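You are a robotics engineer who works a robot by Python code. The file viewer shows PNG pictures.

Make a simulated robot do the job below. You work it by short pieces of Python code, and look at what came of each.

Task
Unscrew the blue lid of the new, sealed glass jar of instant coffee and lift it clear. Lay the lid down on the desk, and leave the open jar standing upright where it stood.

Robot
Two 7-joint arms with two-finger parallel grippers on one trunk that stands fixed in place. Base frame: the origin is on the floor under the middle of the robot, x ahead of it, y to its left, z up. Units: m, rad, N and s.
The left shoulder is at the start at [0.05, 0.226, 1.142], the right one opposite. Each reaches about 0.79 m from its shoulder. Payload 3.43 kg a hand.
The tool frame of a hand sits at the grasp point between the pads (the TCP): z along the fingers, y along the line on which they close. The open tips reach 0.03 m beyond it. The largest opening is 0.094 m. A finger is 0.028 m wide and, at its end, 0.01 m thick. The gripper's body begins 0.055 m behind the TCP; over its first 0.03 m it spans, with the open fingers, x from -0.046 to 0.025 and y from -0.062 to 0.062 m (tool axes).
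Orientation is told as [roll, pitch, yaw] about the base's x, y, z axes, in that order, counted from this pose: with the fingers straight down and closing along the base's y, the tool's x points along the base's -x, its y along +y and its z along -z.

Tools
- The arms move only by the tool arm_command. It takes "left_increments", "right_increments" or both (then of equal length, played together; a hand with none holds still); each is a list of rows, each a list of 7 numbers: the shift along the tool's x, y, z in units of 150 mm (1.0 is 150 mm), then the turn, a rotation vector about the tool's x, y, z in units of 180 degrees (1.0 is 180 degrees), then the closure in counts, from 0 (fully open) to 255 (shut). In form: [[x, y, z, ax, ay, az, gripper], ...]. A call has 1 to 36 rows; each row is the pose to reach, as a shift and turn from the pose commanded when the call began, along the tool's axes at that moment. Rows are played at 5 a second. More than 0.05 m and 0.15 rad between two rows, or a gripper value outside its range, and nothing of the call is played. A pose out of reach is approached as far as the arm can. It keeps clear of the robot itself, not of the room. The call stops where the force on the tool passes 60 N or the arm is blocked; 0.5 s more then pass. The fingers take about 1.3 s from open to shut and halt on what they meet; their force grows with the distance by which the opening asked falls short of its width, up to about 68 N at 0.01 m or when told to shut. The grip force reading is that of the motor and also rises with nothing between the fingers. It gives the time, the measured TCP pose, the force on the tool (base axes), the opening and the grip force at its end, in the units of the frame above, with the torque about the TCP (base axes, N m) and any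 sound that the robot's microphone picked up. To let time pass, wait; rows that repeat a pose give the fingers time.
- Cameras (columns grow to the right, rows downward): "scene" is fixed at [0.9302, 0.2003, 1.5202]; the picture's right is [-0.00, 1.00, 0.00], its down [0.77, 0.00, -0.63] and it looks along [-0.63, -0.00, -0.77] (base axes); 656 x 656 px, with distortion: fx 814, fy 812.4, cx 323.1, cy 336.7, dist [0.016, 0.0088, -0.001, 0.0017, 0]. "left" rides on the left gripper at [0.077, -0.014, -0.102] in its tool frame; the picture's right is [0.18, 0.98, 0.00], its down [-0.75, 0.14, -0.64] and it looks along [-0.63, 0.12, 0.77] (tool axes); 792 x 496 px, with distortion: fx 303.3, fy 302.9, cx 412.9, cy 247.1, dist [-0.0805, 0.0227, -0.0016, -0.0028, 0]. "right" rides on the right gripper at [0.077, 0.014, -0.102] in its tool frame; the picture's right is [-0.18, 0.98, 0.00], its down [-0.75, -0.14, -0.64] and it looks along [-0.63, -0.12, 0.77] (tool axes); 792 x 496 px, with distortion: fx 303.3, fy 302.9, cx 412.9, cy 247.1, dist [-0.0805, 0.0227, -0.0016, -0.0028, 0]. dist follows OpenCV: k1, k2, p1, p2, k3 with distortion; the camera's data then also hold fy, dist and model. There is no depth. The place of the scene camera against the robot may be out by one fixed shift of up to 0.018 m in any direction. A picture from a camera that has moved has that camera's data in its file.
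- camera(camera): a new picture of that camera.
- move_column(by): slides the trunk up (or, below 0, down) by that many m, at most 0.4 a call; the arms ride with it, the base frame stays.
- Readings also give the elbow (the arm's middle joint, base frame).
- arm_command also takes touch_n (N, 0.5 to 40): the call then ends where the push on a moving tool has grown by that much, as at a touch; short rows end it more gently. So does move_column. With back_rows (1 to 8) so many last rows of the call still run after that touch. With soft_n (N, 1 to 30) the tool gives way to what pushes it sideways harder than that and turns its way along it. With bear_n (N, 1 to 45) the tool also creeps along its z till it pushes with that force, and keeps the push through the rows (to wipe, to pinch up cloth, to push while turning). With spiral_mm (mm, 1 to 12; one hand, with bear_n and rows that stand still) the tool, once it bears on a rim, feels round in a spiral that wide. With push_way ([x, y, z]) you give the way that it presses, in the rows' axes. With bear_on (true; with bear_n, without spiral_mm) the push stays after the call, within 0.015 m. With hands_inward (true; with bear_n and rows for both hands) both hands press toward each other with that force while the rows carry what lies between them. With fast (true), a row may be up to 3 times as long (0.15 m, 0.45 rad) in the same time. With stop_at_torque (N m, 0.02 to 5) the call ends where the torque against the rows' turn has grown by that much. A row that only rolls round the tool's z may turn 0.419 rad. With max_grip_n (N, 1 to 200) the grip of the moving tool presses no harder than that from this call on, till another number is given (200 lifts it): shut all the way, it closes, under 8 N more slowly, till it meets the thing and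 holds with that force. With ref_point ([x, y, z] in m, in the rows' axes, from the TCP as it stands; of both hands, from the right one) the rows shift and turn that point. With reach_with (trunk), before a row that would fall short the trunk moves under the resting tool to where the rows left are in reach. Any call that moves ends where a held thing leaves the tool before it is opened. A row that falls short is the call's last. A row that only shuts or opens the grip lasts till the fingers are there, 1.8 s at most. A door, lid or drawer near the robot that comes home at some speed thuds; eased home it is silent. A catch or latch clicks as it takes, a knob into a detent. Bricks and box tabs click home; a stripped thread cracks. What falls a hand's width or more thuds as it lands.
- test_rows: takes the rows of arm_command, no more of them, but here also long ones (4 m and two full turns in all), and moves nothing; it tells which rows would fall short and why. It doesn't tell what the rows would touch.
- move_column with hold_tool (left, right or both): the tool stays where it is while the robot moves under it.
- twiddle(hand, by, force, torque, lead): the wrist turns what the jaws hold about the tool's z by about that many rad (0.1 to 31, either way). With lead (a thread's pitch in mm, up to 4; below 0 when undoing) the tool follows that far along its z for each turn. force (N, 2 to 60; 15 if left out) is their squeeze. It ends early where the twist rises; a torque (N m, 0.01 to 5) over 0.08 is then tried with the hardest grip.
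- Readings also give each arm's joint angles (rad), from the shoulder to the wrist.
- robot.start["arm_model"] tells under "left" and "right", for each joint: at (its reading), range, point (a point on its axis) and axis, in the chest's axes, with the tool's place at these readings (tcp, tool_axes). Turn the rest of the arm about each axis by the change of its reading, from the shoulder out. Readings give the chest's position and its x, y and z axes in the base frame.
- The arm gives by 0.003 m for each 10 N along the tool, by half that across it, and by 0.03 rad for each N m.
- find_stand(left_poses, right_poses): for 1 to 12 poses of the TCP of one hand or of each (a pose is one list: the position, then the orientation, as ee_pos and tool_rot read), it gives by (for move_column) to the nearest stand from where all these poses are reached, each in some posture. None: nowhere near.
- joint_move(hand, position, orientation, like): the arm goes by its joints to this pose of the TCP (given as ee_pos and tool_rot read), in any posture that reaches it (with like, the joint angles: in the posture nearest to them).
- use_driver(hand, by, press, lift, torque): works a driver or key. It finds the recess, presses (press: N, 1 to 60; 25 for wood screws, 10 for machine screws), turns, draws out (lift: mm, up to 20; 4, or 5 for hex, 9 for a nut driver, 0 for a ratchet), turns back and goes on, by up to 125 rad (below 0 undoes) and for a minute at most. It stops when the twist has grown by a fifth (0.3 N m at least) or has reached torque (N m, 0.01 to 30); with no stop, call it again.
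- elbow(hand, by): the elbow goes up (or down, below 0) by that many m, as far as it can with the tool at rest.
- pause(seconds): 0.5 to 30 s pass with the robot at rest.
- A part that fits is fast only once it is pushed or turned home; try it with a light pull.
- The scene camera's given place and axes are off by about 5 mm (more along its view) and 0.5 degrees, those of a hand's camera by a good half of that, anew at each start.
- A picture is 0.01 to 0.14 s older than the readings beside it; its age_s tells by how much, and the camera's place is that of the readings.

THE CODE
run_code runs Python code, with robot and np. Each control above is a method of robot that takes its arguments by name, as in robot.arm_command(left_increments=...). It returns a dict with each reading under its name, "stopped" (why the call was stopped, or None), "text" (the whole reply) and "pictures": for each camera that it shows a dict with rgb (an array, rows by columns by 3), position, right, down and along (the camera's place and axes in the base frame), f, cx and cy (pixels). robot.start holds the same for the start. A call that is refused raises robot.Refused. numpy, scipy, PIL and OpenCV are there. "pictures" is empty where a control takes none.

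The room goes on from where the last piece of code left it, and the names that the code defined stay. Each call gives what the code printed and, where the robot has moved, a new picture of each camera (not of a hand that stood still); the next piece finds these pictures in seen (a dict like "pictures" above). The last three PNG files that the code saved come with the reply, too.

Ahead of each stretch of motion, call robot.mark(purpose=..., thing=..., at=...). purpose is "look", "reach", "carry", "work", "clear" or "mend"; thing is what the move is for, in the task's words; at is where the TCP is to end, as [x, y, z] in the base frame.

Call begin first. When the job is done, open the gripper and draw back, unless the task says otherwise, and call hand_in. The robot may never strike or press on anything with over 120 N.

Request:
begin()

```text
The code runs in /workdir/runs/start0.
clock: 0.0
left_ee_pos: [0.2898, 0.369, 1.1112]
left_tool_rot: [-0.001, -0.001, 0.0]
left_wrist_force: [0.6, 0.5, -1.1]
left_wrist_torque: [0.0, 0.0, 0.02]
left_width: 0.0941
left_grip_force: 0.1
left_joint angles: [0.325, 1.953, 0.058, 2.14, 2.094, -1.691, 0.55]
left_elbow: [0.0323, 0.5069, 1.2564]
right_ee_pos: [0.4436, 0.0084, 1.052]
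right_tool_rot: [0.001, 0.001, -0.001]
right_wrist_force: [0.7, 0.1, 0.0]
right_wrist_torque: [-0.04, -0.02, 0.01]
right_width: 0.0939
right_grip_force: 0.1
right_joint angles: [1.747, 0.199, -1.477, 1.478, -1.408, 1.714, -1.843]
right_elbow: [0.3465, -0.264, 1.1971]
trunk travel left (down, up): [-0.169, 0.097]
chest position: [0.0012, -0.0002, 1.1422]
chest axes: [[1.0, 0.0, 0.0], [0.0, 1.0, 0.0], [0.0, 0.0, 1.0]]
at 0 s; pictures: scene, right, left
```

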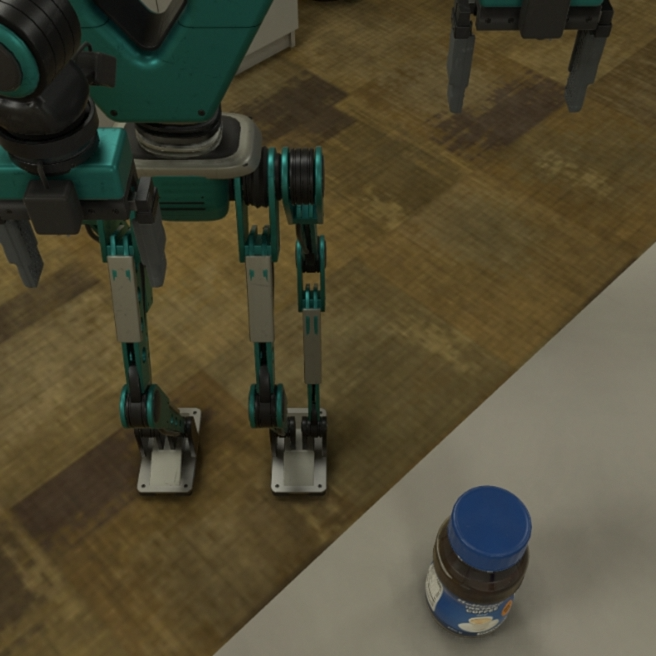

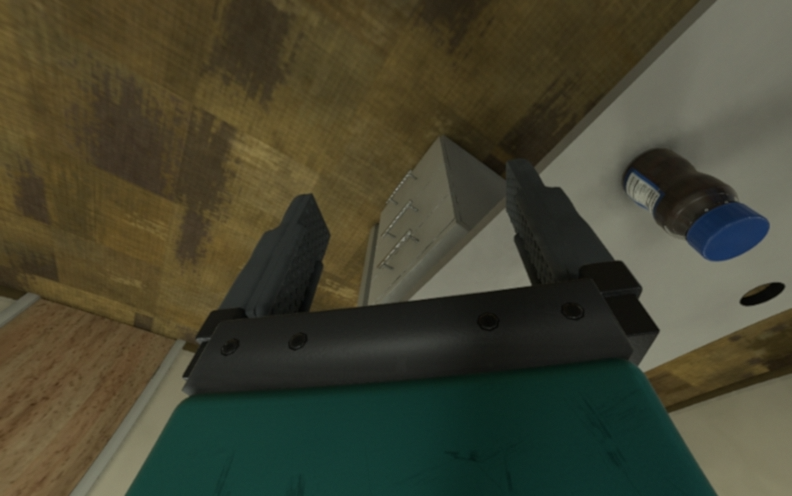

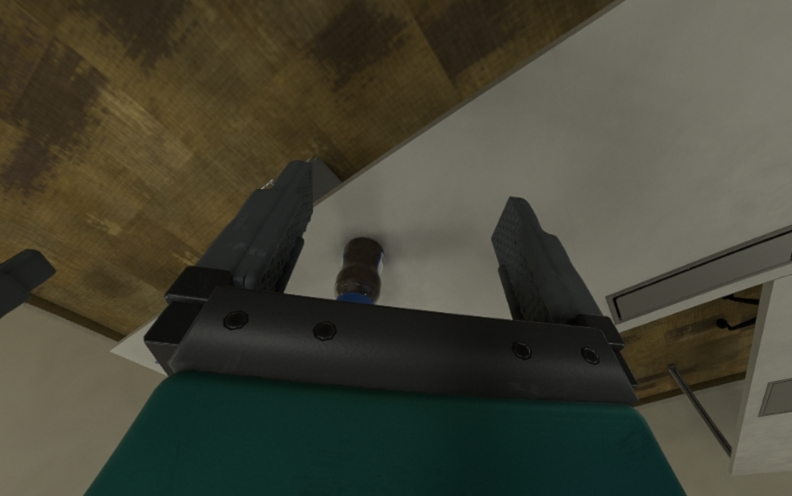

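```python
import cv2, json
from PIL import Image
S=robot.start
print(S.keys())
for k,v in S['pictures'].items():
    print(k,{a:(b if a!='rgb' else b.shape) for a,b in v.items()})
print(S['arm_model'])
def crop(p,x0,y0,x1,y1,s,name):
    im=Image.fromarray(p['rgb'][y0:y1,x0:x1]).resize(((x1-x0)*s,(y1-y0)*s),Image.BICUBIC)
    im=Image.fromarray(np.clip(np.array(im)*1.5,0,255).astype(np.uint8))
    im.save(name)
P=S['pictures']
crop(P['scene'],400,470,560,656,6,'a.png')
crop(P['right'],600,130,792,280,5,'b.png')
crop(P['left'],310,220,410,320,8,'c.png')
```

```text
dict_keys(['stopped', 'text', 'clock', 'left_ee_pos', 'left_tool_rot', 'left_wrist_force', 'left_wrist_torque', 'left_width', 'left_grip_force', 'left_joint angles', 'left_elbow', 'right_ee_pos', 'right_tool_rot', 'right_wrist_force', 'right_wrist_torque', 'right_width', 'right_grip_force', 'right_joint angles', 'right_elbow', 'trunk travel left (down, up)', 'chest position', 'chest axes', 'pictures', 'arm_model'])
scene {'position': array([0.9302, 0.2003, 1.5202]), 'right': array([-0.0035,  1.    ,  0.    ]), 'down': array([ 0.7726,  0.0027, -0.6349]), 'along': array([-0.6349, -0.0022, -0.7726]), 'f': 814.0, 'cx': 323.1, 'cy': 336.7, 'fy': 812.4, 'dist': array([ 0.016 ,  0.0088, -0.001 ,  0.0017,  0.    ]), 'model': 'radial', 'age_s': 0.024, 'rgb': (656, 656, 3)}
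right {'position': array([0.3668, 0.0228, 1.1516]), 'right': array([ 0.1834,  0.983 , -0.0011]), 'down': array([ 0.7534, -0.1398,  0.6426]), 'along': array([ 0.6315, -0.1187, -0.7662]), 'f': 303.3, 'cx': 412.9, 'cy': 247.1, 'fy': 302.9, 'dist': array([-0.0805,  0.0227, -0.0016, -0.0028,  0.    ]), 'model': 'radial', 'age_s': 0.023, 'rgb': (496, 792, 3)}
left {'position': array([0.2141, 0.3551, 1.2137]), 'right': array([-0.1852,  0.9827, -0.0013]), 'down': array([0.7533, 0.1427, 0.642 ]), 'along': array([ 0.6311,  0.1179, -0.7666]), 'f': 303.3, 'cx': 412.9, 'cy': 247.1, 'fy': 302.9, 'dist': array([-0.0805,  0.0227, -0.0016, -0.0028,  0.    ]), 'model': 'radial', 'age_s': 0.05, 'rgb': (496, 792, 3)}
{'left': {'at': [0.32428, 1.95355, 0.05777, 2.13908, 2.09509, -1.69087, 0.54908], 'range': [[-1.15192, 2.96706], [-0.40143, 2.56563], [-2.56563, 2.56563], [0.03491, 2.51327], [-2.86234, 2.86234], [-2.00713, 2.00713], [-3.00197, 3.00197]], 'point': [[0.05, 0.1612, 0.0], [0.05, 0.2256, 0.0], [0.0392, 0.3102, 0.0323], [0.0324, 0.507, 0.1149], [0.1201, 0.4737, 0.1362], [0.2895, 0.3703, 0.1603], [0.2895, 0.3703, 0.1053]], 'axis': [[0.0, -1.0, 0.0], [0.9479, 0.0, 0.3186], [0.119, -0.9276, -0.3541], [0.3498, 0.3729, -0.8594], [-0.8472, 0.5175, -0.1204], [-0.5212, -0.8534, 0.0], [-0.0005, 0.0003, 1.0]], 'slides': [False, False, False, False, False, False, False], 'tcp': [0.2896, 0.3702, -0.0297], 'tool_axes': [[-1.0, -0.0008, -0.0005], [-0.0008, 1.0, -0.0003], [0.0005, -0.0003, -1.0]]}, 'right': {'at': [1.74725, 0.19827, -1.47672, 1.4776, -1.40918, 1.71374, -1.84254], 'range': [[-1.15192, 2.96706], [-0.40143, 2.56563], [-2.56563, 2.56563], [0.03491, 2.51327], [-2.86234, 2.86234], [-2.00713, 2.00713], [-3.00197, 3.00197]], 'point': [[0.05, -0.1612, 0.0], [0.05, -0.2256, 0.0], [0.138, -0.2436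, 0.0157], [0.3468, -0.2659, 0.0548], [0.3906, -0.1819, 0.0714], [0.4437, 0.0087, 0.0998], [0.4437, 0.0087, 0.0448]], 'axis': [[0.0, -1.0, 0.0], [0.1755, 0.0, -0.9845], [0.9652, -0.1969, 0.1721], [-0.1929, -0.0921, 0.9769], [0.2655, 0.9535, 0.1423], [-0.9633, 0.2683, -0.0003], [0.0002, -0.0003, -1.0]], 'slides': [False, False, False, False, False, False, False], 'tcp': [0.4438, 0.0086, -0.0902], 'tool_axes': [[-1.0, -0.0002, -0.0002], [-0.0002, 1.0, -0.0003], [0.0002, -0.0003, -1.0]]}}
at 0 s; pictures: a.png, b.png, c.png
```

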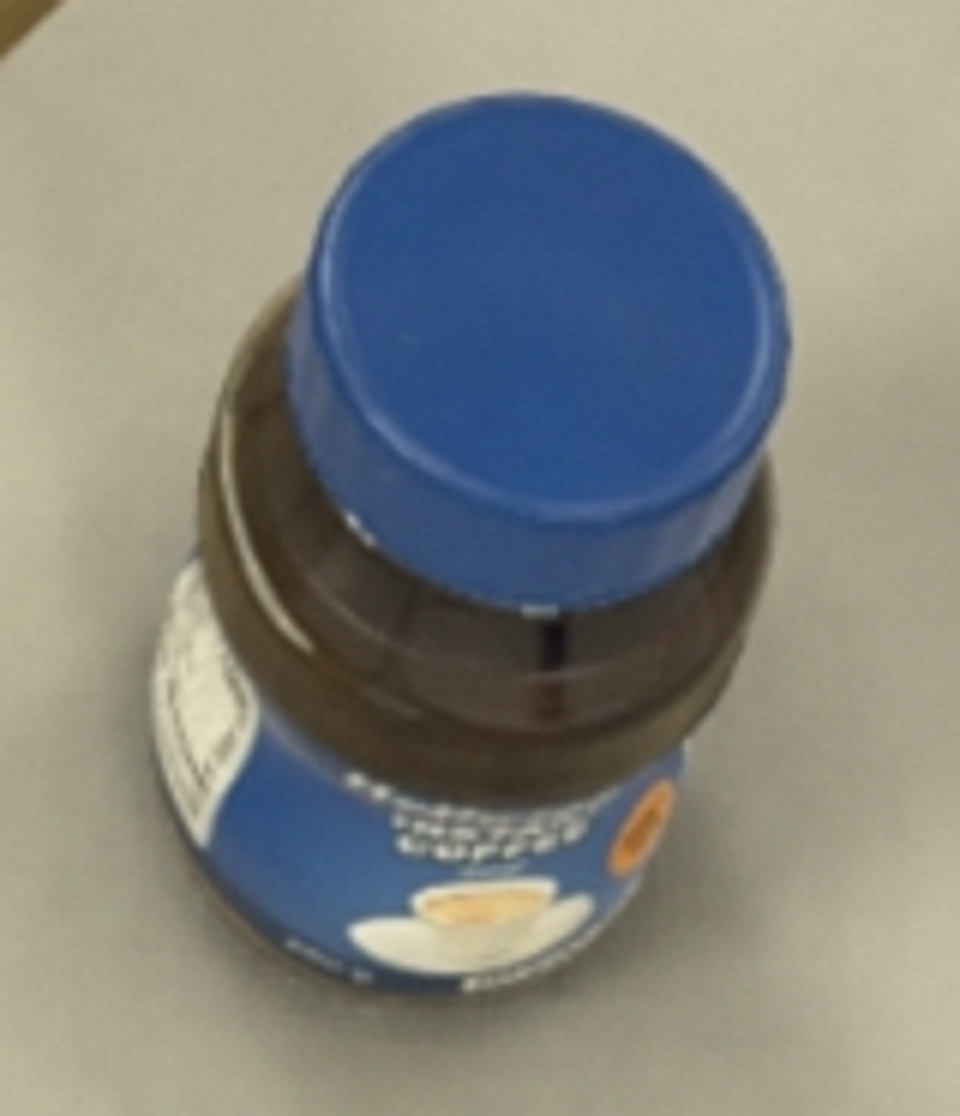

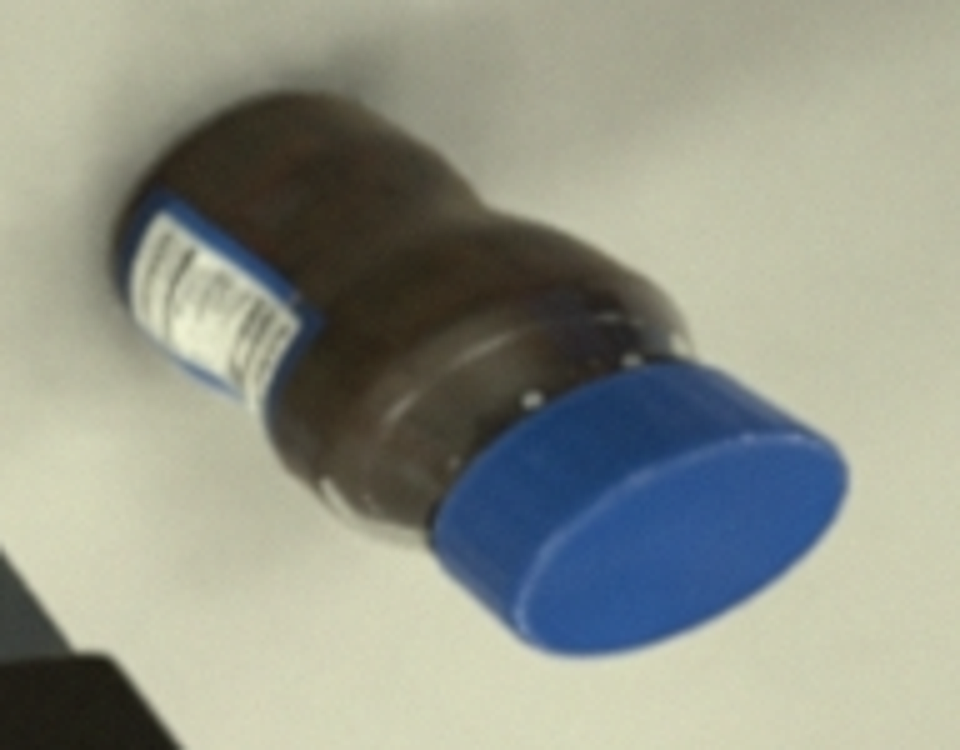

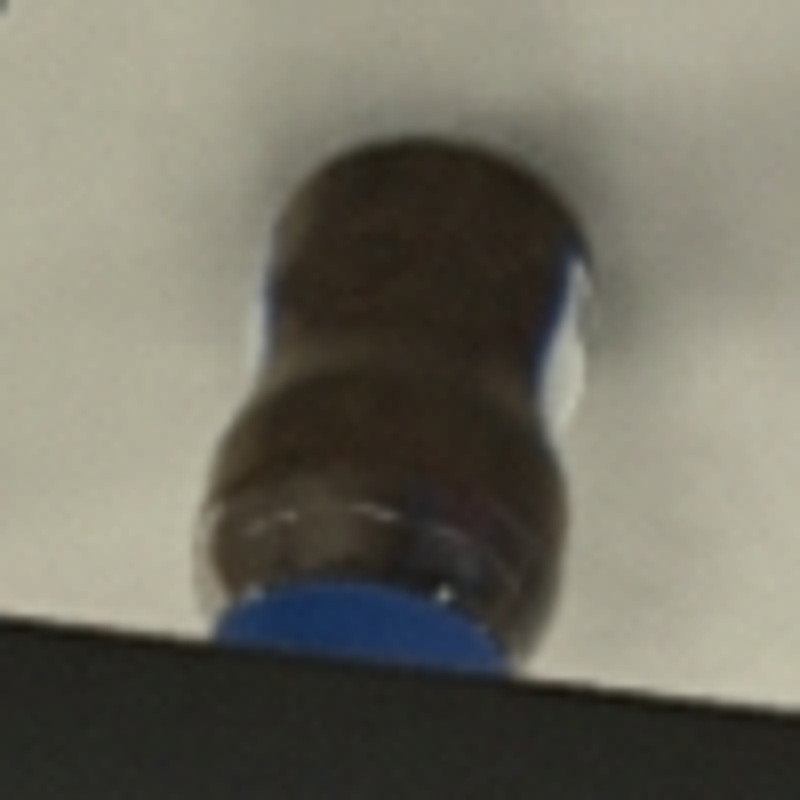

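```python
from scipy.optimize import least_squares
from scipy.spatial.transform import Rotation as Rot
def KD(p): return np.array([[p['f'],0,p['cx']],[0,p['fy'],p['cy']],[0,0,1.]]), np.array(p['dist'],float)
def CR(p):
    R=np.array([p['right'],p['down'],p['along']]); u,s,vt=np.linalg.svd(R); return u@vt
def ray(p,uv):
    K,D=KD(p)
    n=cv2.undistortPointsIter(np.array(uv,float).reshape(-1,1,2),K,D,None,None,(3,100,1e-9)).reshape(-1,2)
    d=np.c_[n,np.ones(len(n))]@CR(p)
    return d/np.linalg.norm(d,axis=1,keepdims=True)
def proj(p,X):
    K,D=KD(p); Xc=(np.array(X,float).reshape(-1,3)-p['position'])@CR(p).T
    return cv2.projectPoints(Xc,np.zeros(3),np.zeros(3),K,D)[0].reshape(-1,2)
def tri(obs):
    A=np.zeros((3,3));b=np.zeros(3)
    for p,uv in obs:
        d=ray(p,uv)[0];M=np.eye(3)-np.outer(d,d);A+=M;b+=M@p['position']
    X=np.linalg.solve(A,b)
    return X,[np.linalg.norm(np.cross(X-p['position'],ray(p,uv)[0])) for p,uv in obs]
def onz(p,uv,z):
    d=ray(p,uv);t=(z-p['position'][2])/d[:,2];return p['position']+d*t[:,None]
def cv(pts,x0,y0,s): return (np.array(pts,float)+.5)/s-.5+[x0,y0]
print(tri([(P['scene'],cv([553,308],400,470,6)),(P['right'],cv([683,545],600,130,5))]))
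top_s=cv([[530,92],[400,130],[325,215],[312,290],[365,425],[460,500],[580,530],[700,500],[770,420],[792,340],[750,220],[650,122]],400,470,6)
top_r=cv([[515,615],[545,545],[640,470],[750,433],[820,440],[850,480],[810,545],[720,615],[600,657],[545,650]],600,130,5)
for z in [0.88,0.89,0.9,0.91,0.92,0.93,0.94]:
    out=[]
    for p,u in [(P['scene'],top_s),(P['right'],top_r)]:
        X=onz(p,u,z)[:,:2]
        r=least_squares(lambda q:np.linalg.norm(X-q[:2],axis=1)-q[2],[*X.mean(0),.03])
        out.append((r.x.round(4),np.std(r.fun).round(4)))
    print(z,out)
# desk edge
for z in [0.70,0.72,0.74,0.76,0.78]:
    print(z,onz(P['scene'],[[214,655],[655,243]],z).round(3).tolist(),onz(P['left'],[[342,183],[626,0]],z).round(3).tolist(),onz(P['right'],[[545,171],[718,0]],z).round(3).tolist())
```

```text
(array([0.62181516, 0.33800278, 0.90800817]), [np.float64(0.0008539055291093446), np.float64(0.0008539055291093058)])
0.88 [(array([0.6078, 0.3433, 0.0339]), np.float64(0.0004)), (array([0.6526, 0.3738, 0.0354]), np.float64(0.0004))]
0.89 [(array([0.6128, 0.341 , 0.0334]), np.float64(0.0003)), (array([0.6421, 0.3609, 0.0341]), np.float64(0.0004))]
0.9 [(array([0.6179, 0.3388, 0.0328]), np.float64(0.0003)), (array([0.6316, 0.3479, 0.0328]), np.float64(0.0004))]
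0.91 [(array([0.6229, 0.3366, 0.0323]), np.float64(0.0003)), (array([0.621 , 0.335 , 0.0315]), np.float64(0.0004))]
0.92 [(array([0.628 , 0.3343, 0.0318]), np.float64(0.0003)), (array([0.6105, 0.3221, 0.0302]), np.float64(0.0003))]
0.93 [(array([0.633 , 0.3321, 0.0312]), np.float64(0.0003)), (array([0.6   , 0.3092, 0.0289]), np.float64(0.0003))]
0.94 [(array([0.638 , 0.3299, 0.0307]), np.float64(0.0003)), (array([0.5895, 0.2962, 0.0276]), np.float64(0.0003))]
0.7 [[0.663, 0.092, 0.7], [0.081, 0.673, 0.7]] [[0.507, 0.274, 0.7], [0.149, 0.641, 0.7]] [[0.619, 0.195, 0.7], [0.425, 0.388, 0.7]]
0.72 [[0.67, 0.094, 0.72], [0.101, 0.661, 0.72]] [[0.495, 0.277, 0.72], [0.152, 0.63, 0.72]] [[0.608, 0.187, 0.72], [0.422, 0.372, 0.72]]
0.74 [[0.676, 0.097, 0.74], [0.122, 0.65, 0.74]] [[0.484, 0.28, 0.74], [0.154, 0.618, 0.74]] [[0.597, 0.18, 0.74], [0.42, 0.356, 0.74]]
0.76 [[0.683, 0.1, 0.76], [0.143, 0.638, 0.76]] [[0.473, 0.283, 0.76], [0.157, 0.607, 0.76]] [[0.586, 0.172, 0.76], [0.417, 0.34, 0.76]]
0.78 [[0.689, 0.102, 0.78], [0.164, 0.627, 0.78]] [[0.461, 0.286, 0.78], [0.159, 0.596, 0.78]] [[0.574, 0.165, 0.78], [0.414, 0.324, 0.78]]
at 0 s; pictures: none, as the robot has not moved
```

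```python
C=np.array([0.622,0.337])
def sil(p,uv,C=C):
    d=ray(p,uv);o=p['position']
    t=((C-o[:2])@d[:,:2].T)/np.sum(d[:,:2]**2,1)
    X=o+d*t[:,None]
    n=np.c_[-d[:,1],d[:,0]];n/=np.linalg.norm(n,axis=1,keepdims=True)
    return np.c_[np.sum((X[:,:2]-C)*n,1),X[:,2]].round(4)
print('left',sil(P['left'],cv([[275,230],[250,310],[250,380],[215,450],[195,530],[200,600],[590,260],[588,340],[560,440],[570,520],[555,620]],310,220,8)))
print('right',sil(P['right'],cv([[115,270],[170,360],[250,415],[280,470],[340,520],[370,105],[440,155],[485,205],[580,240],[660,295],[435,545],[500,615],[720,372],[810,425]],600,130,5)))
print('scene',sil(P['scene'],cv([[150,700],[165,600],[197,500],[225,390],[775,510],[745,660],[685,770],[640,880],[287,370]],400,470,6)))
def circ(z,r,C=C):
    a=np.linspace(0,2*np.pi,120);return np.c_[C[0]+r*np.cos(a),C[1]+r*np.sin(a),np.full(120,z)]
def overlay(p,x0,y0,x1,y1,s,name,curves,g=1.5):
    im=np.array(Image.fromarray(p['rgb'][y0:y1,x0:x1]).resize(((x1-x0)*s,(y1-y0)*s),Image.BICUBIC))
    im=np.ascontiguousarray(np.clip(im*g,0,255).astype(np.uint8))
    cols=[(255,0,0),(0,255,0),(255,255,0),(0,255,255),(255,0,255),(255,128,0),(255,255,255)]
    for i,c in enumerate(curves):
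        u=(proj(p,c)-[x0,y0]+.5)*s-.5
        cv2.polylines(im,[u.round().astype(np.int32)],False,cols[i%7],1)
    Image.fromarray(im).save(name)
cs=[circ(.907,.032),circ(.881,.032),circ(.85,.04),circ(.80,.035),circ(.76,.04),circ(.74,.037)]
overlay(P['scene'],400,470,560,656,6,'a.png',cs)
overlay(P['right'],600,130,792,280,5,'b.png',cs)
overlay(P['left'],310,220,410,320,8,'c.png',cs)
```

```text
left [[-0.0449  0.7609]
 [-0.0457  0.7906]
 [-0.0416  0.8126]
 [-0.0451  0.8366]
 [-0.0448  0.8606]
 [-0.0401  0.8786]
 [ 0.0331  0.7489]
 [ 0.0349  0.7787]
 [ 0.031   0.8134]
 [ 0.0353  0.8385]
 [ 0.0345  0.8681]]
right [[-0.0342  0.7286]
 [-0.0419  0.7738]
 [-0.0378  0.8082]
 [-0.0424  0.8299]
 [-0.041   0.8538]
 [ 0.0408  0.7528]
 [ 0.0393  0.7833]
 [ 0.0351  0.8052]
 [ 0.0393  0.8326]
 [ 0.0382  0.8581]
 [-0.0304  0.8748]
 [-0.032   0.8998]
 [ 0.0317  0.8819]
 [ 0.0321  0.9036]]
scene [[ 0.0398  0.7432]
 [ 0.0411  0.7824]
 [ 0.0399  0.8197]
 [ 0.0397  0.8573]
 [-0.0372  0.8843]
 [-0.0419  0.8401]
 [-0.0408  0.7973]
 [-0.0417  0.7536]
 [ 0.0318  0.8672]]
at 0 s; pictures: a.png, b.png, c.png
```

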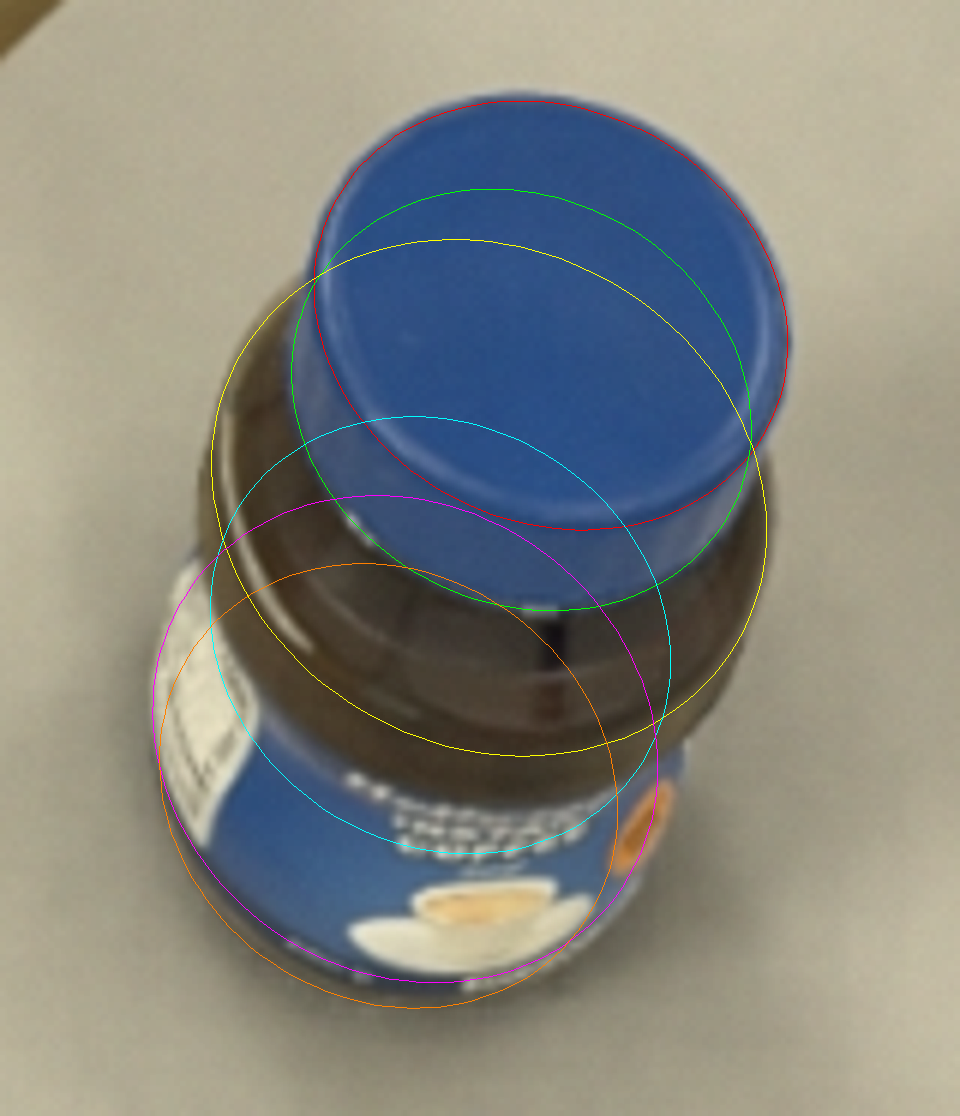

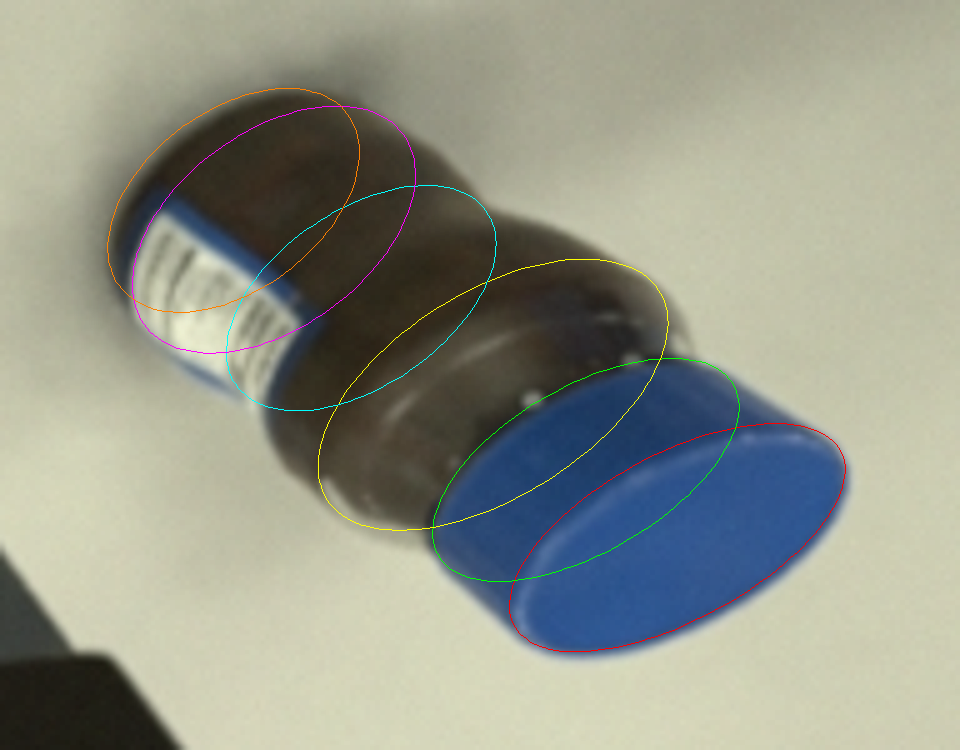

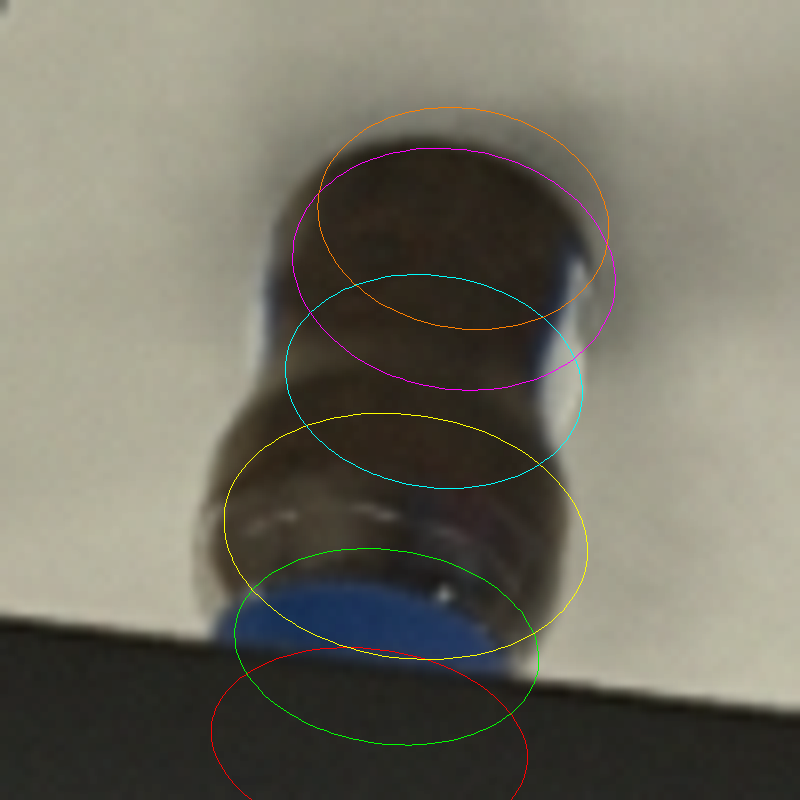

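```python
R0=np.diag([-1.,1,-1])
def rpy2R(r): return Rot.from_euler('xyz',r).as_matrix()@R0
def R2rpy(R): return Rot.from_matrix(R@R0.T).as_euler('xyz')
C=np.array([0.623,0.335])
shR=np.array([0.0512,-0.2258]); u=(C-shR); D=np.linalg.norm(u); u/=D; az=np.arctan2(u[1],u[0]); print(D,az)
def sideR(az,tilt,up=True):
    z=np.array([np.cos(az)*np.cos(tilt),np.sin(az)*np.cos(tilt),-np.sin(tilt)])
    y=np.array([-np.sin(az),np.cos(az),0.])*(-1 if up else 1)
    return np.c_[np.cross(y,z),y,z]
for up in (True,False):
  for zz,tilt in ((0.808,0.2),(0.84,0.16),(0.808,0.0)):
    for back in (0.02,0.03,0.04,0.05,0.06,0.08):
        p=[*(C-u*back),zz]
        r=robot.find_stand(right_poses=[[*map(float,p),*map(float,R2rpy(sideR(az,tilt,up)))]])
        print(up,zz,tilt,back,r['text'][:200].replace('\n',' | '))
for yaw in (-2,0,2):
    print(robot.find_stand(left_poses=[[.623,.335,.905,0,0,yaw]])['text'])
```

```text
0.8009069109453357 0.7756863020546035
True 0.808 0.2 0.02 by: None
True 0.808 0.2 0.03 by: None
True 0.808 0.2 0.04 by: None
True 0.808 0.2 0.05 by: None
True 0.808 0.2 0.06 by: None
True 0.808 0.2 0.08 by: None
True 0.84 0.16 0.02 by: None
True 0.84 0.16 0.03 by: None
True 0.84 0.16 0.04 by: None
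True 0.84 0.16 0.05 by: None
True 0.84 0.16 0.06 by: None
True 0.84 0.16 0.08 by: -0.1
solution.py:74: UserWarning: Gimbal lock detected. Setting third angle to zero since it is not possible to uniquely determine all angles.
True 0.808 0.0 0.02 by: None
True 0.808 0.0 0.03 by: None
True 0.808 0.0 0.04 by: None
True 0.808 0.0 0.05 by: None
True 0.808 0.0 0.06 by: None
True 0.808 0.0 0.08 by: None
False 0.808 0.2 0.02 by: None
False 0.808 0.2 0.03 by: None
False 0.808 0.2 0.04 by: None
False 0.808 0.2 0.05 by: None
False 0.808 0.2 0.06 by: None
False 0.808 0.2 0.08 by: None
False 0.84 0.16 0.02 by: None
False 0.84 0.16 0.03 by: None
False 0.84 0.16 0.04 by: None
False 0.84 0.16 0.05 by: None
False 0.84 0.16 0.06 by: None
False 0.84 0.16 0.08 by: -0.1
False 0.808 0.0 0.02 by: None
False 0.808 0.0 0.03 by: None
False 0.808 0.0 0.04 by: None
False 0.808 0.0 0.05 by: None
False 0.808 0.0 0.06 by: None
False 0.808 0.0 0.08 by: None
by: None
by: None
by: None
at 0 s; pictures: scene
```

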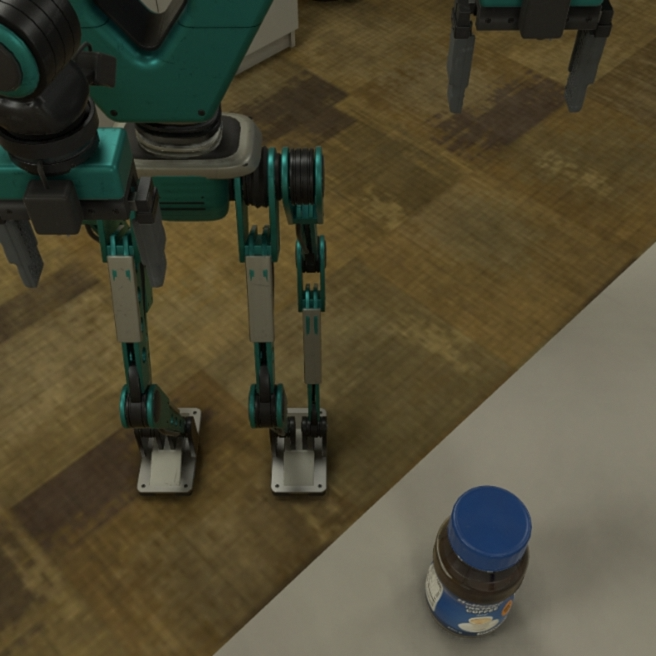

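```python
cur={h:(np.array(S[h+'_ee_pos']),rpy2R(S[h+'_tool_rot'])) for h in ('left','right')}
def row(h,p,R,g,base=None):
    p0,Rb=base or cur[h]
    return [*map(float,Rb.T@(np.array(p)-p0)/.15),*map(float,Rot.from_matrix(Rb.T@R).as_rotvec()/np.pi),float(g)]
for x in (0.56,0.58,0.60,0.61,0.623,0.635):
    r=robot.test_rows(left_increments=[row('left',[x,.335,.905],rpy2R([0,0,0]),0)])
    print(x,r['text'])
print(r.keys())
sh3=np.array([*shR,1.1422])
for L in (0.72,0.74,0.75,0.76,0.77,0.78,0.79):
    R=sideR(az,0.2,True)
    r=robot.test_rows(right_increments=[row('right',sh3+R[:,2]*L,R,0)])
    print(L,r['text'])
print(sideR(az,0.2,True))
```

```text
0.56 left hand would fall short: row 1 (row 1: joint 1, 2 at its end (1 is at the shoulder); short by 0.006 m and 0.0 rad; another posture of the arm reaches the last pose; with reach_with the robot looks for a place from which the rows are in reach)
0.58 left hand would fall short: row 1 (row 1: joint 1, 2 at its end (1 is at the shoulder); short by 0.024 m and 0.0 rad; another posture of the arm reaches the last pose; with reach_with the robot looks for a place from which the rows are in reach)
0.6 left hand would fall short: row 1 (row 1: joint 1, 2 at its end (1 is at the shoulder); short by 0.042 m and 0.0 rad; another posture of the arm reaches the last pose; with reach_with the robot looks for a place from which the rows are in reach)
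0.61 left hand would fall short: row 1 (row 1: joint 1, 2 at its end (1 is at the shoulder); short by 0.051 m and 0.0 rad; another posture of the arm reaches the last pose; with reach_with the robot looks for a place from which the rows are in reach)
0.623 left hand would fall short: row 1 (row 1: joint 1, 2 at its end (1 is at the shoulder); short by 0.063 m and 0.0 rad; another posture of the arm reaches the last pose; with reach_with the robot looks for a place from which the rows are in reach)
0.635 left hand would fall short: row 1 (row 1: joint 1, 2 at its end (1 is at the shoulder); short by 0.075 m and 0.0 rad; another posture of the arm reaches the last pose; with reach_with the robot looks for a place from which the rows are in reach)
dict_keys(['stopped', 'text', 'left hand would fall short', 'pictures'])
0.72 every row is in reach
0.74 every row is in reach
0.75 every row is in reach
0.76 every row is in reach
0.77 right hand would fall short: row 1 (row 1: joint 2 at its end (1 is at the shoulder); short by 0.005 m and 0.035 rad; the last pose is in reach with the trunk moved by -0.05 m; with reach_with the robot looks for a place from which the rows are in reach)
0.78 right hand would fall short: row 1 (row 1: joint 2, 5 at its end (1 is at the shoulder); short by 0.015 m and 0.105 rad; no clear posture reaches the last pose from here; with reach_with the robot looks for a place from which the rows are in reach)
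0.79 right hand would fall short: row 1 (row 1: joint 2 at its end (1 is at the shoulder); short by 0.023 m and 0.157 rad; no clear posture reaches the last pose from here; with reach_with the robot looks for a place from which the rows are in reach)
[[ 0.14183811  0.70020622  0.69970937]
 [ 0.1391095  -0.71394065  0.68624871]
 [ 0.98006658 -0.         -0.19866933]]
at 0 s; pictures: scene
```

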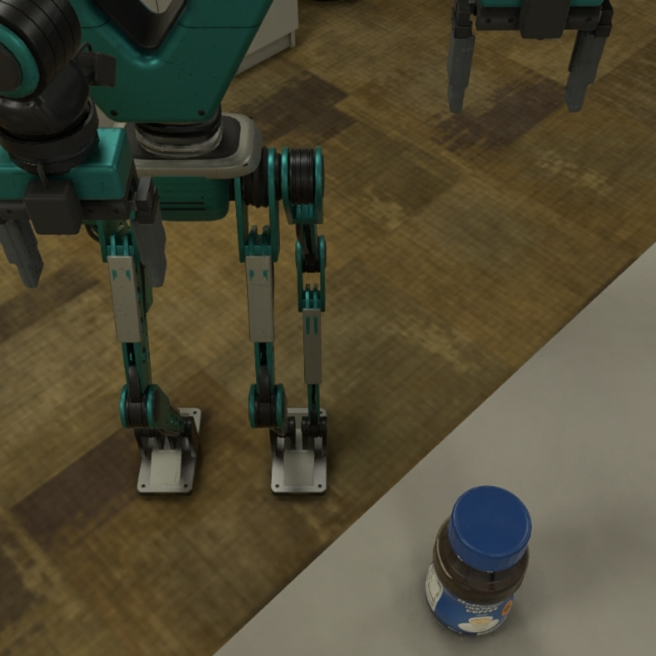

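```python
AM=S['arm_model']
def fk(h,q,cz=1.1422,full=False):
    m=AM[h];R=np.eye(3);t=np.zeros(3);pts=[]
    for i in range(7):
        a=np.array(m['axis'][i]);a/=np.linalg.norm(a);p=np.array(m['point'][i])
        pts.append(R@p+t)
        Ri=Rot.from_rotvec(a*(q[i]-m['at'][i])).as_matrix()
        t=t+R@(p-Ri@p);R=R@Ri
    o=np.array([0.0006,-0.0002,cz])
    T=np.array(m['tool_axes']).T;uu,ss,vt=np.linalg.svd(T);T=uu@vt
    if full: return R@np.array(m['tcp'])+t+o,R@T,np.array(pts)+o
    return R@np.array(m['tcp'])+t+o,R@T
LIM=np.array(AM['left']['range'])
def ik(h,p,R,q0,cz=1.1422,w=1e-3,mg=0.03):
    def f(q):
        a,B=fk(h,q,cz)
        return np.r_[a-p,0.2*Rot.from_matrix(B@R.T).as_rotvec(),w*(q-q0)]
    r=least_squares(f,np.clip(q0,LIM[:,0]+mg+1e-3,LIM[:,1]-mg-1e-3),bounds=(LIM[:,0]+mg,LIM[:,1]-mg))
    return r.x,np.linalg.norm(r.fun[:3]),np.linalg.norm(r.fun[3:6])/.2
qR0=np.array(S['right_joint angles']);qL0=np.array(S['left_joint angles'])
def ik_side(p,cz,mg=0.05,q0=None):
    q0=np.array([1.4,-0.3,-1.5,0.8,0,0,0.]) if q0 is None else q0
    def f(q):
        a,B=fk('right',q,cz)
        return np.r_[a-p,0.2*B[2,1],0.004*B[2,2],1e-3*(q-q0)*[0,0,0,1,.3,1,.3]]
    r=least_squares(f,q0,bounds=(LIM[:,0]+mg,LIM[:,1]-mg))
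    a,B,pts=fk('right',r.x,cz,True)
    return r.x.round(2),round(np.linalg.norm(r.fun[:3]),4),'az',round(np.arctan2(B[1,2],B[0,2]),2),'tilt',round(-np.arcsin(B[2,2]),2),'xz',B[2,0].round(2),pts[3].round(3)
for cz in (0.975,1.0,1.04):
  for p in ([.623,.335,.84],[.60,.28,.808],[.59,.27,.808],[.60,.26,.808],[.60,.25,.808],[.58,.27,.808]):
    print(cz,p,round((p[0]+p[1]-.773)/2**.5,3),ik_side(np.array(p),cz))
for cz in (0.975,1.0,1.04,1.1422):
  for p in ([.623,.335,.905],[.623,.335,.96],[.59,.27,.905]):
    q,e,er=ik('left',np.array(p),rpy2R([0,0,0]),np.array([1.5,.5,1.4,.6,1.5,1.5,0]),cz)
    print(cz,p,q.round(2),round(e,4),round(er,3),fk('left',q,cz,True)[2][3].round(3))
```

```text
0.975 [0.623, 0.335, 0.84] 0.131 (array([ 1.34, -0.35, -1.57,  0.67,  0.02, -0.07,  1.36]), np.float64(0.0513), 'az', np.float64(0.97), 'tilt', np.float64(0.13), 'xz', np.float64(-0.99), array([ 0.322, -0.102,  0.911]))
0.975 [0.6, 0.28, 0.808] 0.076 (array([ 1.22, -0.35, -1.48,  0.59,  0.85,  0.06,  0.36]), np.float64(0.0001), 'az', np.float64(0.98), 'tilt', np.float64(0.1), 'xz', np.float64(-0.99), array([ 0.312, -0.102,  0.88 ]))
0.975 [0.59, 0.27, 0.808] 0.062 (array([ 0.95, -0.35, -1.01,  0.75,  0.32, -0.01,  0.32]), np.float64(0.0), 'az', np.float64(0.91), 'tilt', np.float64(0.0), 'xz', np.float64(-1.0), array([ 0.285, -0.106,  0.822]))
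0.975 [0.6, 0.26, 0.808] 0.062 (array([ 0.94, -0.35, -0.96,  0.75,  0.29, -0.02,  0.29]), np.float64(0.0), 'az', np.float64(0.88), 'tilt', np.float64(0.0), 'xz', np.float64(-1.0), array([ 0.284, -0.107,  0.819]))
0.975 [0.6, 0.25, 0.808] 0.054 (array([ 0.89, -0.33, -0.91,  0.81,  0.26, -0.05,  0.25]), np.float64(0.0), 'az', np.float64(0.86), 'tilt', np.float64(-0.01), 'xz', np.float64(-1.0), array([ 0.278, -0.113,  0.808]))
0.975 [0.58, 0.27, 0.808] 0.054 (array([ 0.91, -0.33, -0.99,  0.82,  0.3 , -0.04,  0.28]), np.float64(0.0), 'az', np.float64(0.92), 'tilt', np.float64(-0.0), 'xz', np.float64(-1.0), array([ 0.279, -0.11 ,  0.811]))
1.0 [0.623, 0.335, 0.84] 0.131 (array([ 1.3 , -0.35, -1.57,  0.66,  0.02, -0.07,  1.33]), np.float64(0.0549), 'az', np.float64(0.96), 'tilt', np.float64(0.16), 'xz', np.float64(-0.99), array([ 0.319, -0.102,  0.925]))
1.0 [0.6, 0.28, 0.808] 0.076 (array([ 1.23, -0.35, -1.57,  0.62,  0.01, -0.07,  1.29]), np.float64(0.0036), 'az', np.float64(0.93), 'tilt', np.float64(0.21), 'xz', np.float64(-0.98), array([ 0.313, -0.102,  0.908]))
1.0 [0.59, 0.27, 0.808] 0.062 (array([ 0.98, -0.35, -1.11,  0.66,  0.39,  0.07,  0.33]), np.float64(0.0), 'az', np.float64(0.93), 'tilt', np.float64(0.02), 'xz', np.float64(-1.0), array([ 0.287, -0.104,  0.851]))
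1.0 [0.6, 0.26, 0.808] 0.062 (array([ 0.96, -0.35, -1.04,  0.66,  0.35,  0.05,  0.31]), np.float64(0.0), 'az', np.float64(0.89), 'tilt', np.float64(0.02), 'xz', np.float64(-1.0), array([ 0.285, -0.105,  0.848]))
1.0 [0.6, 0.25, 0.808] 0.054 (array([ 0.88, -0.34, -0.92,  0.74,  0.25,  0.01,  0.25]), np.float64(0.0), 'az', np.float64(0.86), 'tilt', np.float64(0.01), 'xz', np.float64(-1.0), array([ 0.275, -0.108,  0.831]))
1.0 [0.58, 0.27, 0.808] 0.054 (array([ 0.9 , -0.35, -1.01,  0.74,  0.29,  0.02,  0.29]), np.float64(0.0), 'az', np.float64(0.92), 'tilt', np.float64(0.01), 'xz', np.float64(-1.0), array([ 0.276, -0.106,  0.834]))
1.04 [0.623, 0.335, 0.84] 0.131 (array([ 1.23, -0.35, -1.57,  0.64,  0.02, -0.07,  1.28]), np.float64(0.0621), 'az', np.float64(0.96), 'tilt', np.float64(0.2), 'xz', np.float64(-0.98), array([ 0.313, -0.102,  0.948]))
1.04 [0.6, 0.28, 0.808] 0.076 (array([ 1.17, -0.35, -1.57,  0.59,  0.01, -0.07,  1.25]), np.float64(0.0127), 'az', np.float64(0.92), 'tilt', np.float64(0.25), 'xz', np.float64(-0.97), array([ 0.307, -0.102,  0.932]))
1.04 [0.59, 0.27, 0.808] 0.062 (array([ 1.12, -0.35, -1.51,  0.56,  0.97,  0.06,  0.18]), np.float64(0.0001), 'az', np.float64(0.96), 'tilt', np.float64(0.18), 'xz', np.float64(-0.98), array([ 0.302, -0.102,  0.92 ]))
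1.04 [0.6, 0.26, 0.808] 0.062 (array([ 1.09, -0.35, -1.45,  0.52,  0.93,  0.12,  0.15]), np.float64(0.0001), 'az', np.float64(0.93), 'tilt', np.float64(0.13), 'xz', np.float64(-0.99), array([ 0.299, -0.103,  0.913]))
1.04 [0.6, 0.25, 0.808] 0.054 (array([ 0.94, -0.35, -1.1 ,  0.57,  0.46,  0.13,  0.23]), np.float64(0.0), 'az', np.float64(0.88), 'tilt', np.float64(0.05), 'xz', np.float64(-1.0), array([ 0.281, -0.104,  0.883]))
1.04 [0.58, 0.27, 0.808] 0.054 (array([ 0.99, -0.35, -1.27,  0.58,  0.61,  0.15,  0.24]), np.float64(0.0), 'az', np.float64(0.96), 'tilt', np.float64(0.06), 'xz', np.float64(-1.0), array([ 0.286, -0.103,  0.891]))
0.975 [0.623, 0.335, 0.905] [1.76 0.   1.48 0.37 1.58 1.78 2.76] 0.0 0.0 [0.348 0.246 1.034]
0.975 [0.623, 0.335, 0.96] [1.86 0.11 1.47 0.14 1.59 1.84 2.88] 0.0051 0.023 [0.337 0.28  1.063]
0.975 [0.59, 0.27, 0.905] [ 1.73 -0.36  1.44  0.91  1.57  1.81  2.58] 0.0 0.0 [0.337 0.136 1.024]
1.0 [0.623, 0.335, 0.905] [ 1.72 -0.05  1.49  0.48  1.58  1.74  2.71] 0.0 0.0 [0.352 0.231 1.046]
1.0 [0.623, 0.335, 0.96] [1.82 0.11 1.49 0.14 1.59 1.82 2.88] 0.0014 0.006 [0.34  0.28  1.076]
1.0 [0.59, 0.27, 0.905] [ 1.87 -0.37  1.84  0.95  1.25  1.6   2.59] 0.0 0.0 [0.33  0.133 1.08 ]
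1.04 [0.623, 0.335, 0.905] [ 1.65 -0.09  1.5   0.56  1.59  1.68  2.66] 0.0 0.0 [0.354 0.218 1.065]
1.04 [0.623, 0.335, 0.96] [ 1.74 -0.02  1.48  0.42  1.58  1.76  2.73] 0.0 0.0 [0.35  0.239 1.094]
1.04 [0.59, 0.27, 0.905] [ 1.86 -0.37  1.98  1.    1.18  1.47  2.59] 0.0 0.0 [0.33  0.132 1.116]
1.1422 [0.623, 0.335, 0.905] [ 1.49 -0.09  1.56  0.57  1.62  1.5   2.66] 0.0 0.0 [0.354 0.217 1.116]
1.1422 [0.623, 0.335, 0.96] [ 1.57 -0.11  1.53  0.6   1.6   1.6   2.65] 0.0 0.0 [0.355 0.213 1.143]
1.1422 [0.59, 0.27, 0.905] [ 1.68 -0.37  2.    1.    1.27  1.31  2.57] 0.0 0.0 [0.339 0.132 1.166]
at 0 s; pictures: none, as the robot has not moved
```

```python
from scipy.spatial.transform import Slerp
def ease(n):
    t=np.arange(1,n+1)/n; return 0.35*t+0.65*(3*t**2-2*t**3)
def seg(p0,R0_,p1,R1,n):
    sl=Slerp([0,1],Rot.from_matrix([R0_,R1]))
    return [(np.array(p0)+(np.array(p1)-p0)*s,sl(min(s,1)).as_matrix()) for s in ease(n)]
cz=1.015;dz=1.1422-cz
W=np.array([.587,.262,.808])
for a in (0.8,0.9,1.0):
  for tilt in (0.0,0.1,0.2,0.3):
    R=sideR(a,tilt)
    pre=W-R[:,2]*.09
    q,e,er=ik('right',W,R,np.array([1.0,-.3,-1.1,.7,-1.4,.3,-.5]),cz)
    q2,e2,er2=ik('right',pre,R,q,cz)
    path=seg(*cur['right'],pre+[0,0,dz],R,20)+seg(pre+[0,0,dz],R,W+[0,0,dz]+R[:,2]*.005,R,6)
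    r=robot.test_rows(right_increments=[row('right',p,B,0) for p,B in path])
    print(a,tilt,q.round(2),round(e,4),q2.round(2),r['text'][:150])
for p in ([.623,.335,.914],[.605,.332,.96],[.587,.262,.914],[.52,.43,.776]):
    q,e,er=ik('left',np.array(p),rpy2R([0,0,0]),np.array([1.7,.5,-1.6,.6,1.6,-1.7,0]),cz)
    print(p,q.round(2),round(e,4),round(er,3),fk('left',q,cz,True)[2][3].round(3))
```

```text
0.8 0.0 [ 0.92 -0.35 -1.14  0.71 -1.41 -0.19 -1.03] 0.0 [ 0.94  0.04 -1.46  1.35 -0.74 -0.5  -1.44] every row is in reach
0.8 0.1 [ 1.14 -0.29 -1.59  0.78 -0.7  -0.32 -1.19] 0.0 [ 1.2   0.04 -1.71  1.41 -0.46 -0.63 -1.37] every row is in reach
0.8 0.2 [ 1.32 -0.3  -1.87  0.81 -0.32 -0.36 -1.18] 0.0 [ 1.44 -0.   -1.92  1.44 -0.22 -0.67 -1.25] every row is in reach
0.8 0.3 [ 0.96 -0.36 -1.    0.8  -2.83  0.39  0.33] 0.0017 [ 0.79 -0.09 -0.98  1.43 -2.83  0.7   0.35] every row is in reach
0.9 0.0 [ 1.03 -0.3  -1.37  0.68 -1.73 -0.2  -0.44] 0.0 [ 1.15  0.07 -1.71  1.32 -0.87 -0.49 -1.02] every row is in reach
0.9 0.1 [ 1.14 -0.27 -1.54  0.75 -1.   -0.18 -0.95] 0.0 [ 1.27  0.07 -1.78  1.38 -0.57 -0.5  -1.17] every row is in reach
0.9 0.2 [ 1.34 -0.29 -1.9   0.78 -0.58 -0.24 -0.91] 0.0 [ 1.52  0.01 -2.02  1.41 -0.37 -0.54 -1.01] every row is in reach
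0.9 0.3 [ 0.94 -0.36 -0.92  0.79 -2.59  0.37 -0.01] 0.0 [ 0.72 -0.12 -0.87  1.42 -2.76  0.69  0.11] every row is in reach
1.0 0.0 [ 1.17 -0.3  -1.7   0.62 -1.87 -0.31  0.08] 0.0 [ 1.27  0.07 -1.86  1.27 -1.11 -0.47 -0.62] every row is in reach
1.0 0.1 [ 0.91 -0.35 -0.92  0.69 -1.43  0.18 -1.19] 0.0 [ 0.53 -0.21 -0.63  1.33 -2.3   0.51 -0.65] every row is in reach
1.0 0.2 [ 1.03 -0.29 -1.15  0.73 -1.89  0.17 -0.46] 0.0 [ 0.71 -0.06 -0.88  1.36 -2.47  0.5  -0.15] every row is in reach
1.0 0.3 [ 1.06 -0.3  -1.14  0.74 -2.1   0.29 -0.23] 0.0 [ 0.84 -0.03 -0.98  1.37 -2.5   0.59  0.04] every row is in reach
[0.623, 0.335, 0.914] [ 1.73  0.43 -1.59  0.49  1.6  -1.72  0.06] 0.0 0.0 [0.332 0.334 1.06 ]
[0.605, 0.332, 0.96] [ 1.81  0.5  -1.58  0.63  1.61 -1.8   0.14] 0.0 0.0 [0.319 0.353 1.081]
[0.587, 0.262, 0.914] [ 1.74  0.55 -1.57  0.99  1.64 -1.72  0.44] 0.0 0.0 [0.316 0.368 1.059]
[0.52, 0.43, 0.776] [ 1.51  1.   -1.65  1.21  1.59 -1.44  0.21] 0.0 0.0 [0.231 0.471 1.003]
at 0 s; pictures: scene
```

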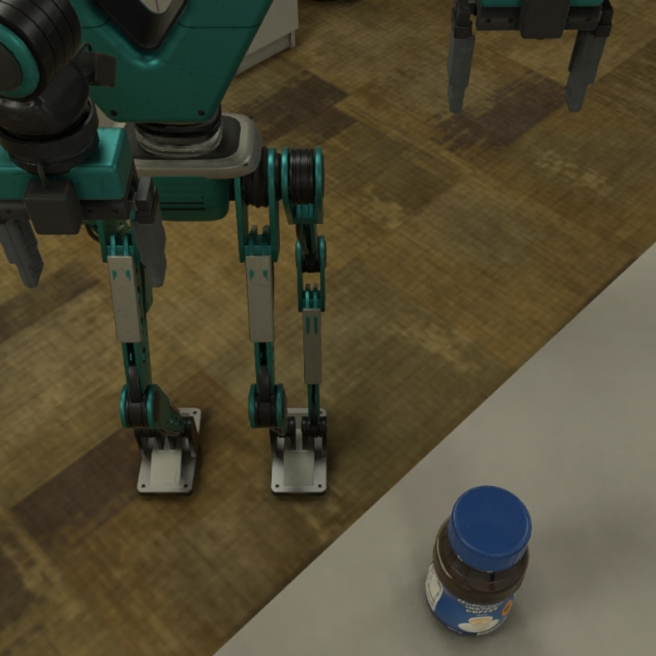

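```python
last=S
def show(r):
    global last
    last=r
    print(r['text'])
def pose(h): return np.array(last[h+'_ee_pos']),rpy2R(last[h+'_tool_rot'])
YAW=-2.9
pre=np.array([.608,.333,.957])
q,e,er=ik('left',pre+[0,0,dz],rpy2R([0,0,YAW]),np.array([1.75,.5,-1.5,.6,1.65,-1.75,-2.8]))
print(q.round(2),e,er)
pp=np.array([fk('left',qL0+(q-qL0)*s)[0] for s in np.linspace(0,1,9)]);print(pp.round(3))
assert e<1e-3 and pp[:,2].min()>0.99
robot.mark(purpose='reach',thing='blue lid of the coffee jar',at=[.623,.335,.914])
show(robot.joint_move(hand='left',position=(pre+[0,0,dz]).tolist(),orientation=[0,0,YAW],like=q.tolist()))
if last['stopped'] is None:
    show(robot.move_column(by=-float(dz)))
```

```text
[ 1.8   0.48 -1.56  0.6   1.59 -1.81 -2.78] 1.9562011408261432e-07 2.3637929451764974e-06
[[0.29  0.37  1.113]
 [0.325 0.408 1.101]
 [0.363 0.432 1.074]
 [0.407 0.436 1.041]
 [0.455 0.42  1.012]
 [0.501 0.392 0.996]
 [0.544 0.363 0.999]
 [0.58  0.343 1.027]
 [0.608 0.333 1.084]]
clock: 4.1
left_ee_pos: [0.6072, 0.3329, 1.0849]
left_tool_rot: [0.003, 0.001, -2.898]
left_wrist_force: [-0.1, 0.3, -0.3]
left_wrist_torque: [0.0, 0.03, 0.0]
left_width: 0.0941
left_grip_force: 0.2
left_joint angles: [1.763, 0.476, -1.428, 0.593, 1.478, -1.84, -2.78]
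left_elbow: [0.3238, 0.3459, 1.1977]
right_ee_pos: [0.4435, 0.0085, 1.0521]
right_tool_rot: [0.001, 0.001, -0.001]
right_wrist_force: [-0.6, 0.3, -0.2]
right_wrist_torque: [0.0, 0.02, 0.01]
right_width: 0.0939
right_grip_force: 0.1
right_joint angles: [1.745, 0.197, -1.475, 1.478, -1.412, 1.716, -1.843]
right_elbow: [0.3475, -0.2646, 1.193]
trunk travel left (down, up): [-0.169, 0.097]
chest position: [0.0011, -0.0002, 1.1423]
chest axes: [[1.0, 0.0, 0.0001], [0.0, 1.0, 0.0], [-0.0001, 0.0, 1.0]]
clock: 6.2
left_ee_pos: [0.6084, 0.3332, 0.9567]
left_tool_rot: [0.005, 0.001, -2.897]
left_wrist_force: [-0.2, -0.1, -0.3]
left_wrist_torque: [-0.03, -0.01, 0.02]
left_width: 0.0941
left_grip_force: 0.1
left_joint angles: [1.777, 0.476, -1.478, 0.59, 1.522, -1.826, -2.78]
left_elbow: [0.3221, 0.3472, 1.0726]
right_ee_pos: [0.4442, 0.0083, 0.9251]
right_tool_rot: [0.001, 0.001, -0.001]
right_wrist_force: [-0.1, -0.2, 0.3]
right_wrist_torque: [0.01, 0.01, -0.02]
right_width: 0.0939
right_grip_force: 0.1
right_joint angles: [1.747, 0.199, -1.478, 1.477, -1.408, 1.712, -1.843]
right_elbow: [0.3498, -0.2669, 1.0723]
trunk travel left (down, up): [-0.042, 0.225]
chest position: [0.0003, -0.0006, 1.0161]
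chest axes: [[1.0, 0.0, -0.0001], [0.0, 1.0, 0.0], [0.0001, 0.0, 1.0]]
at 6 s; pictures: scene, right, left
```

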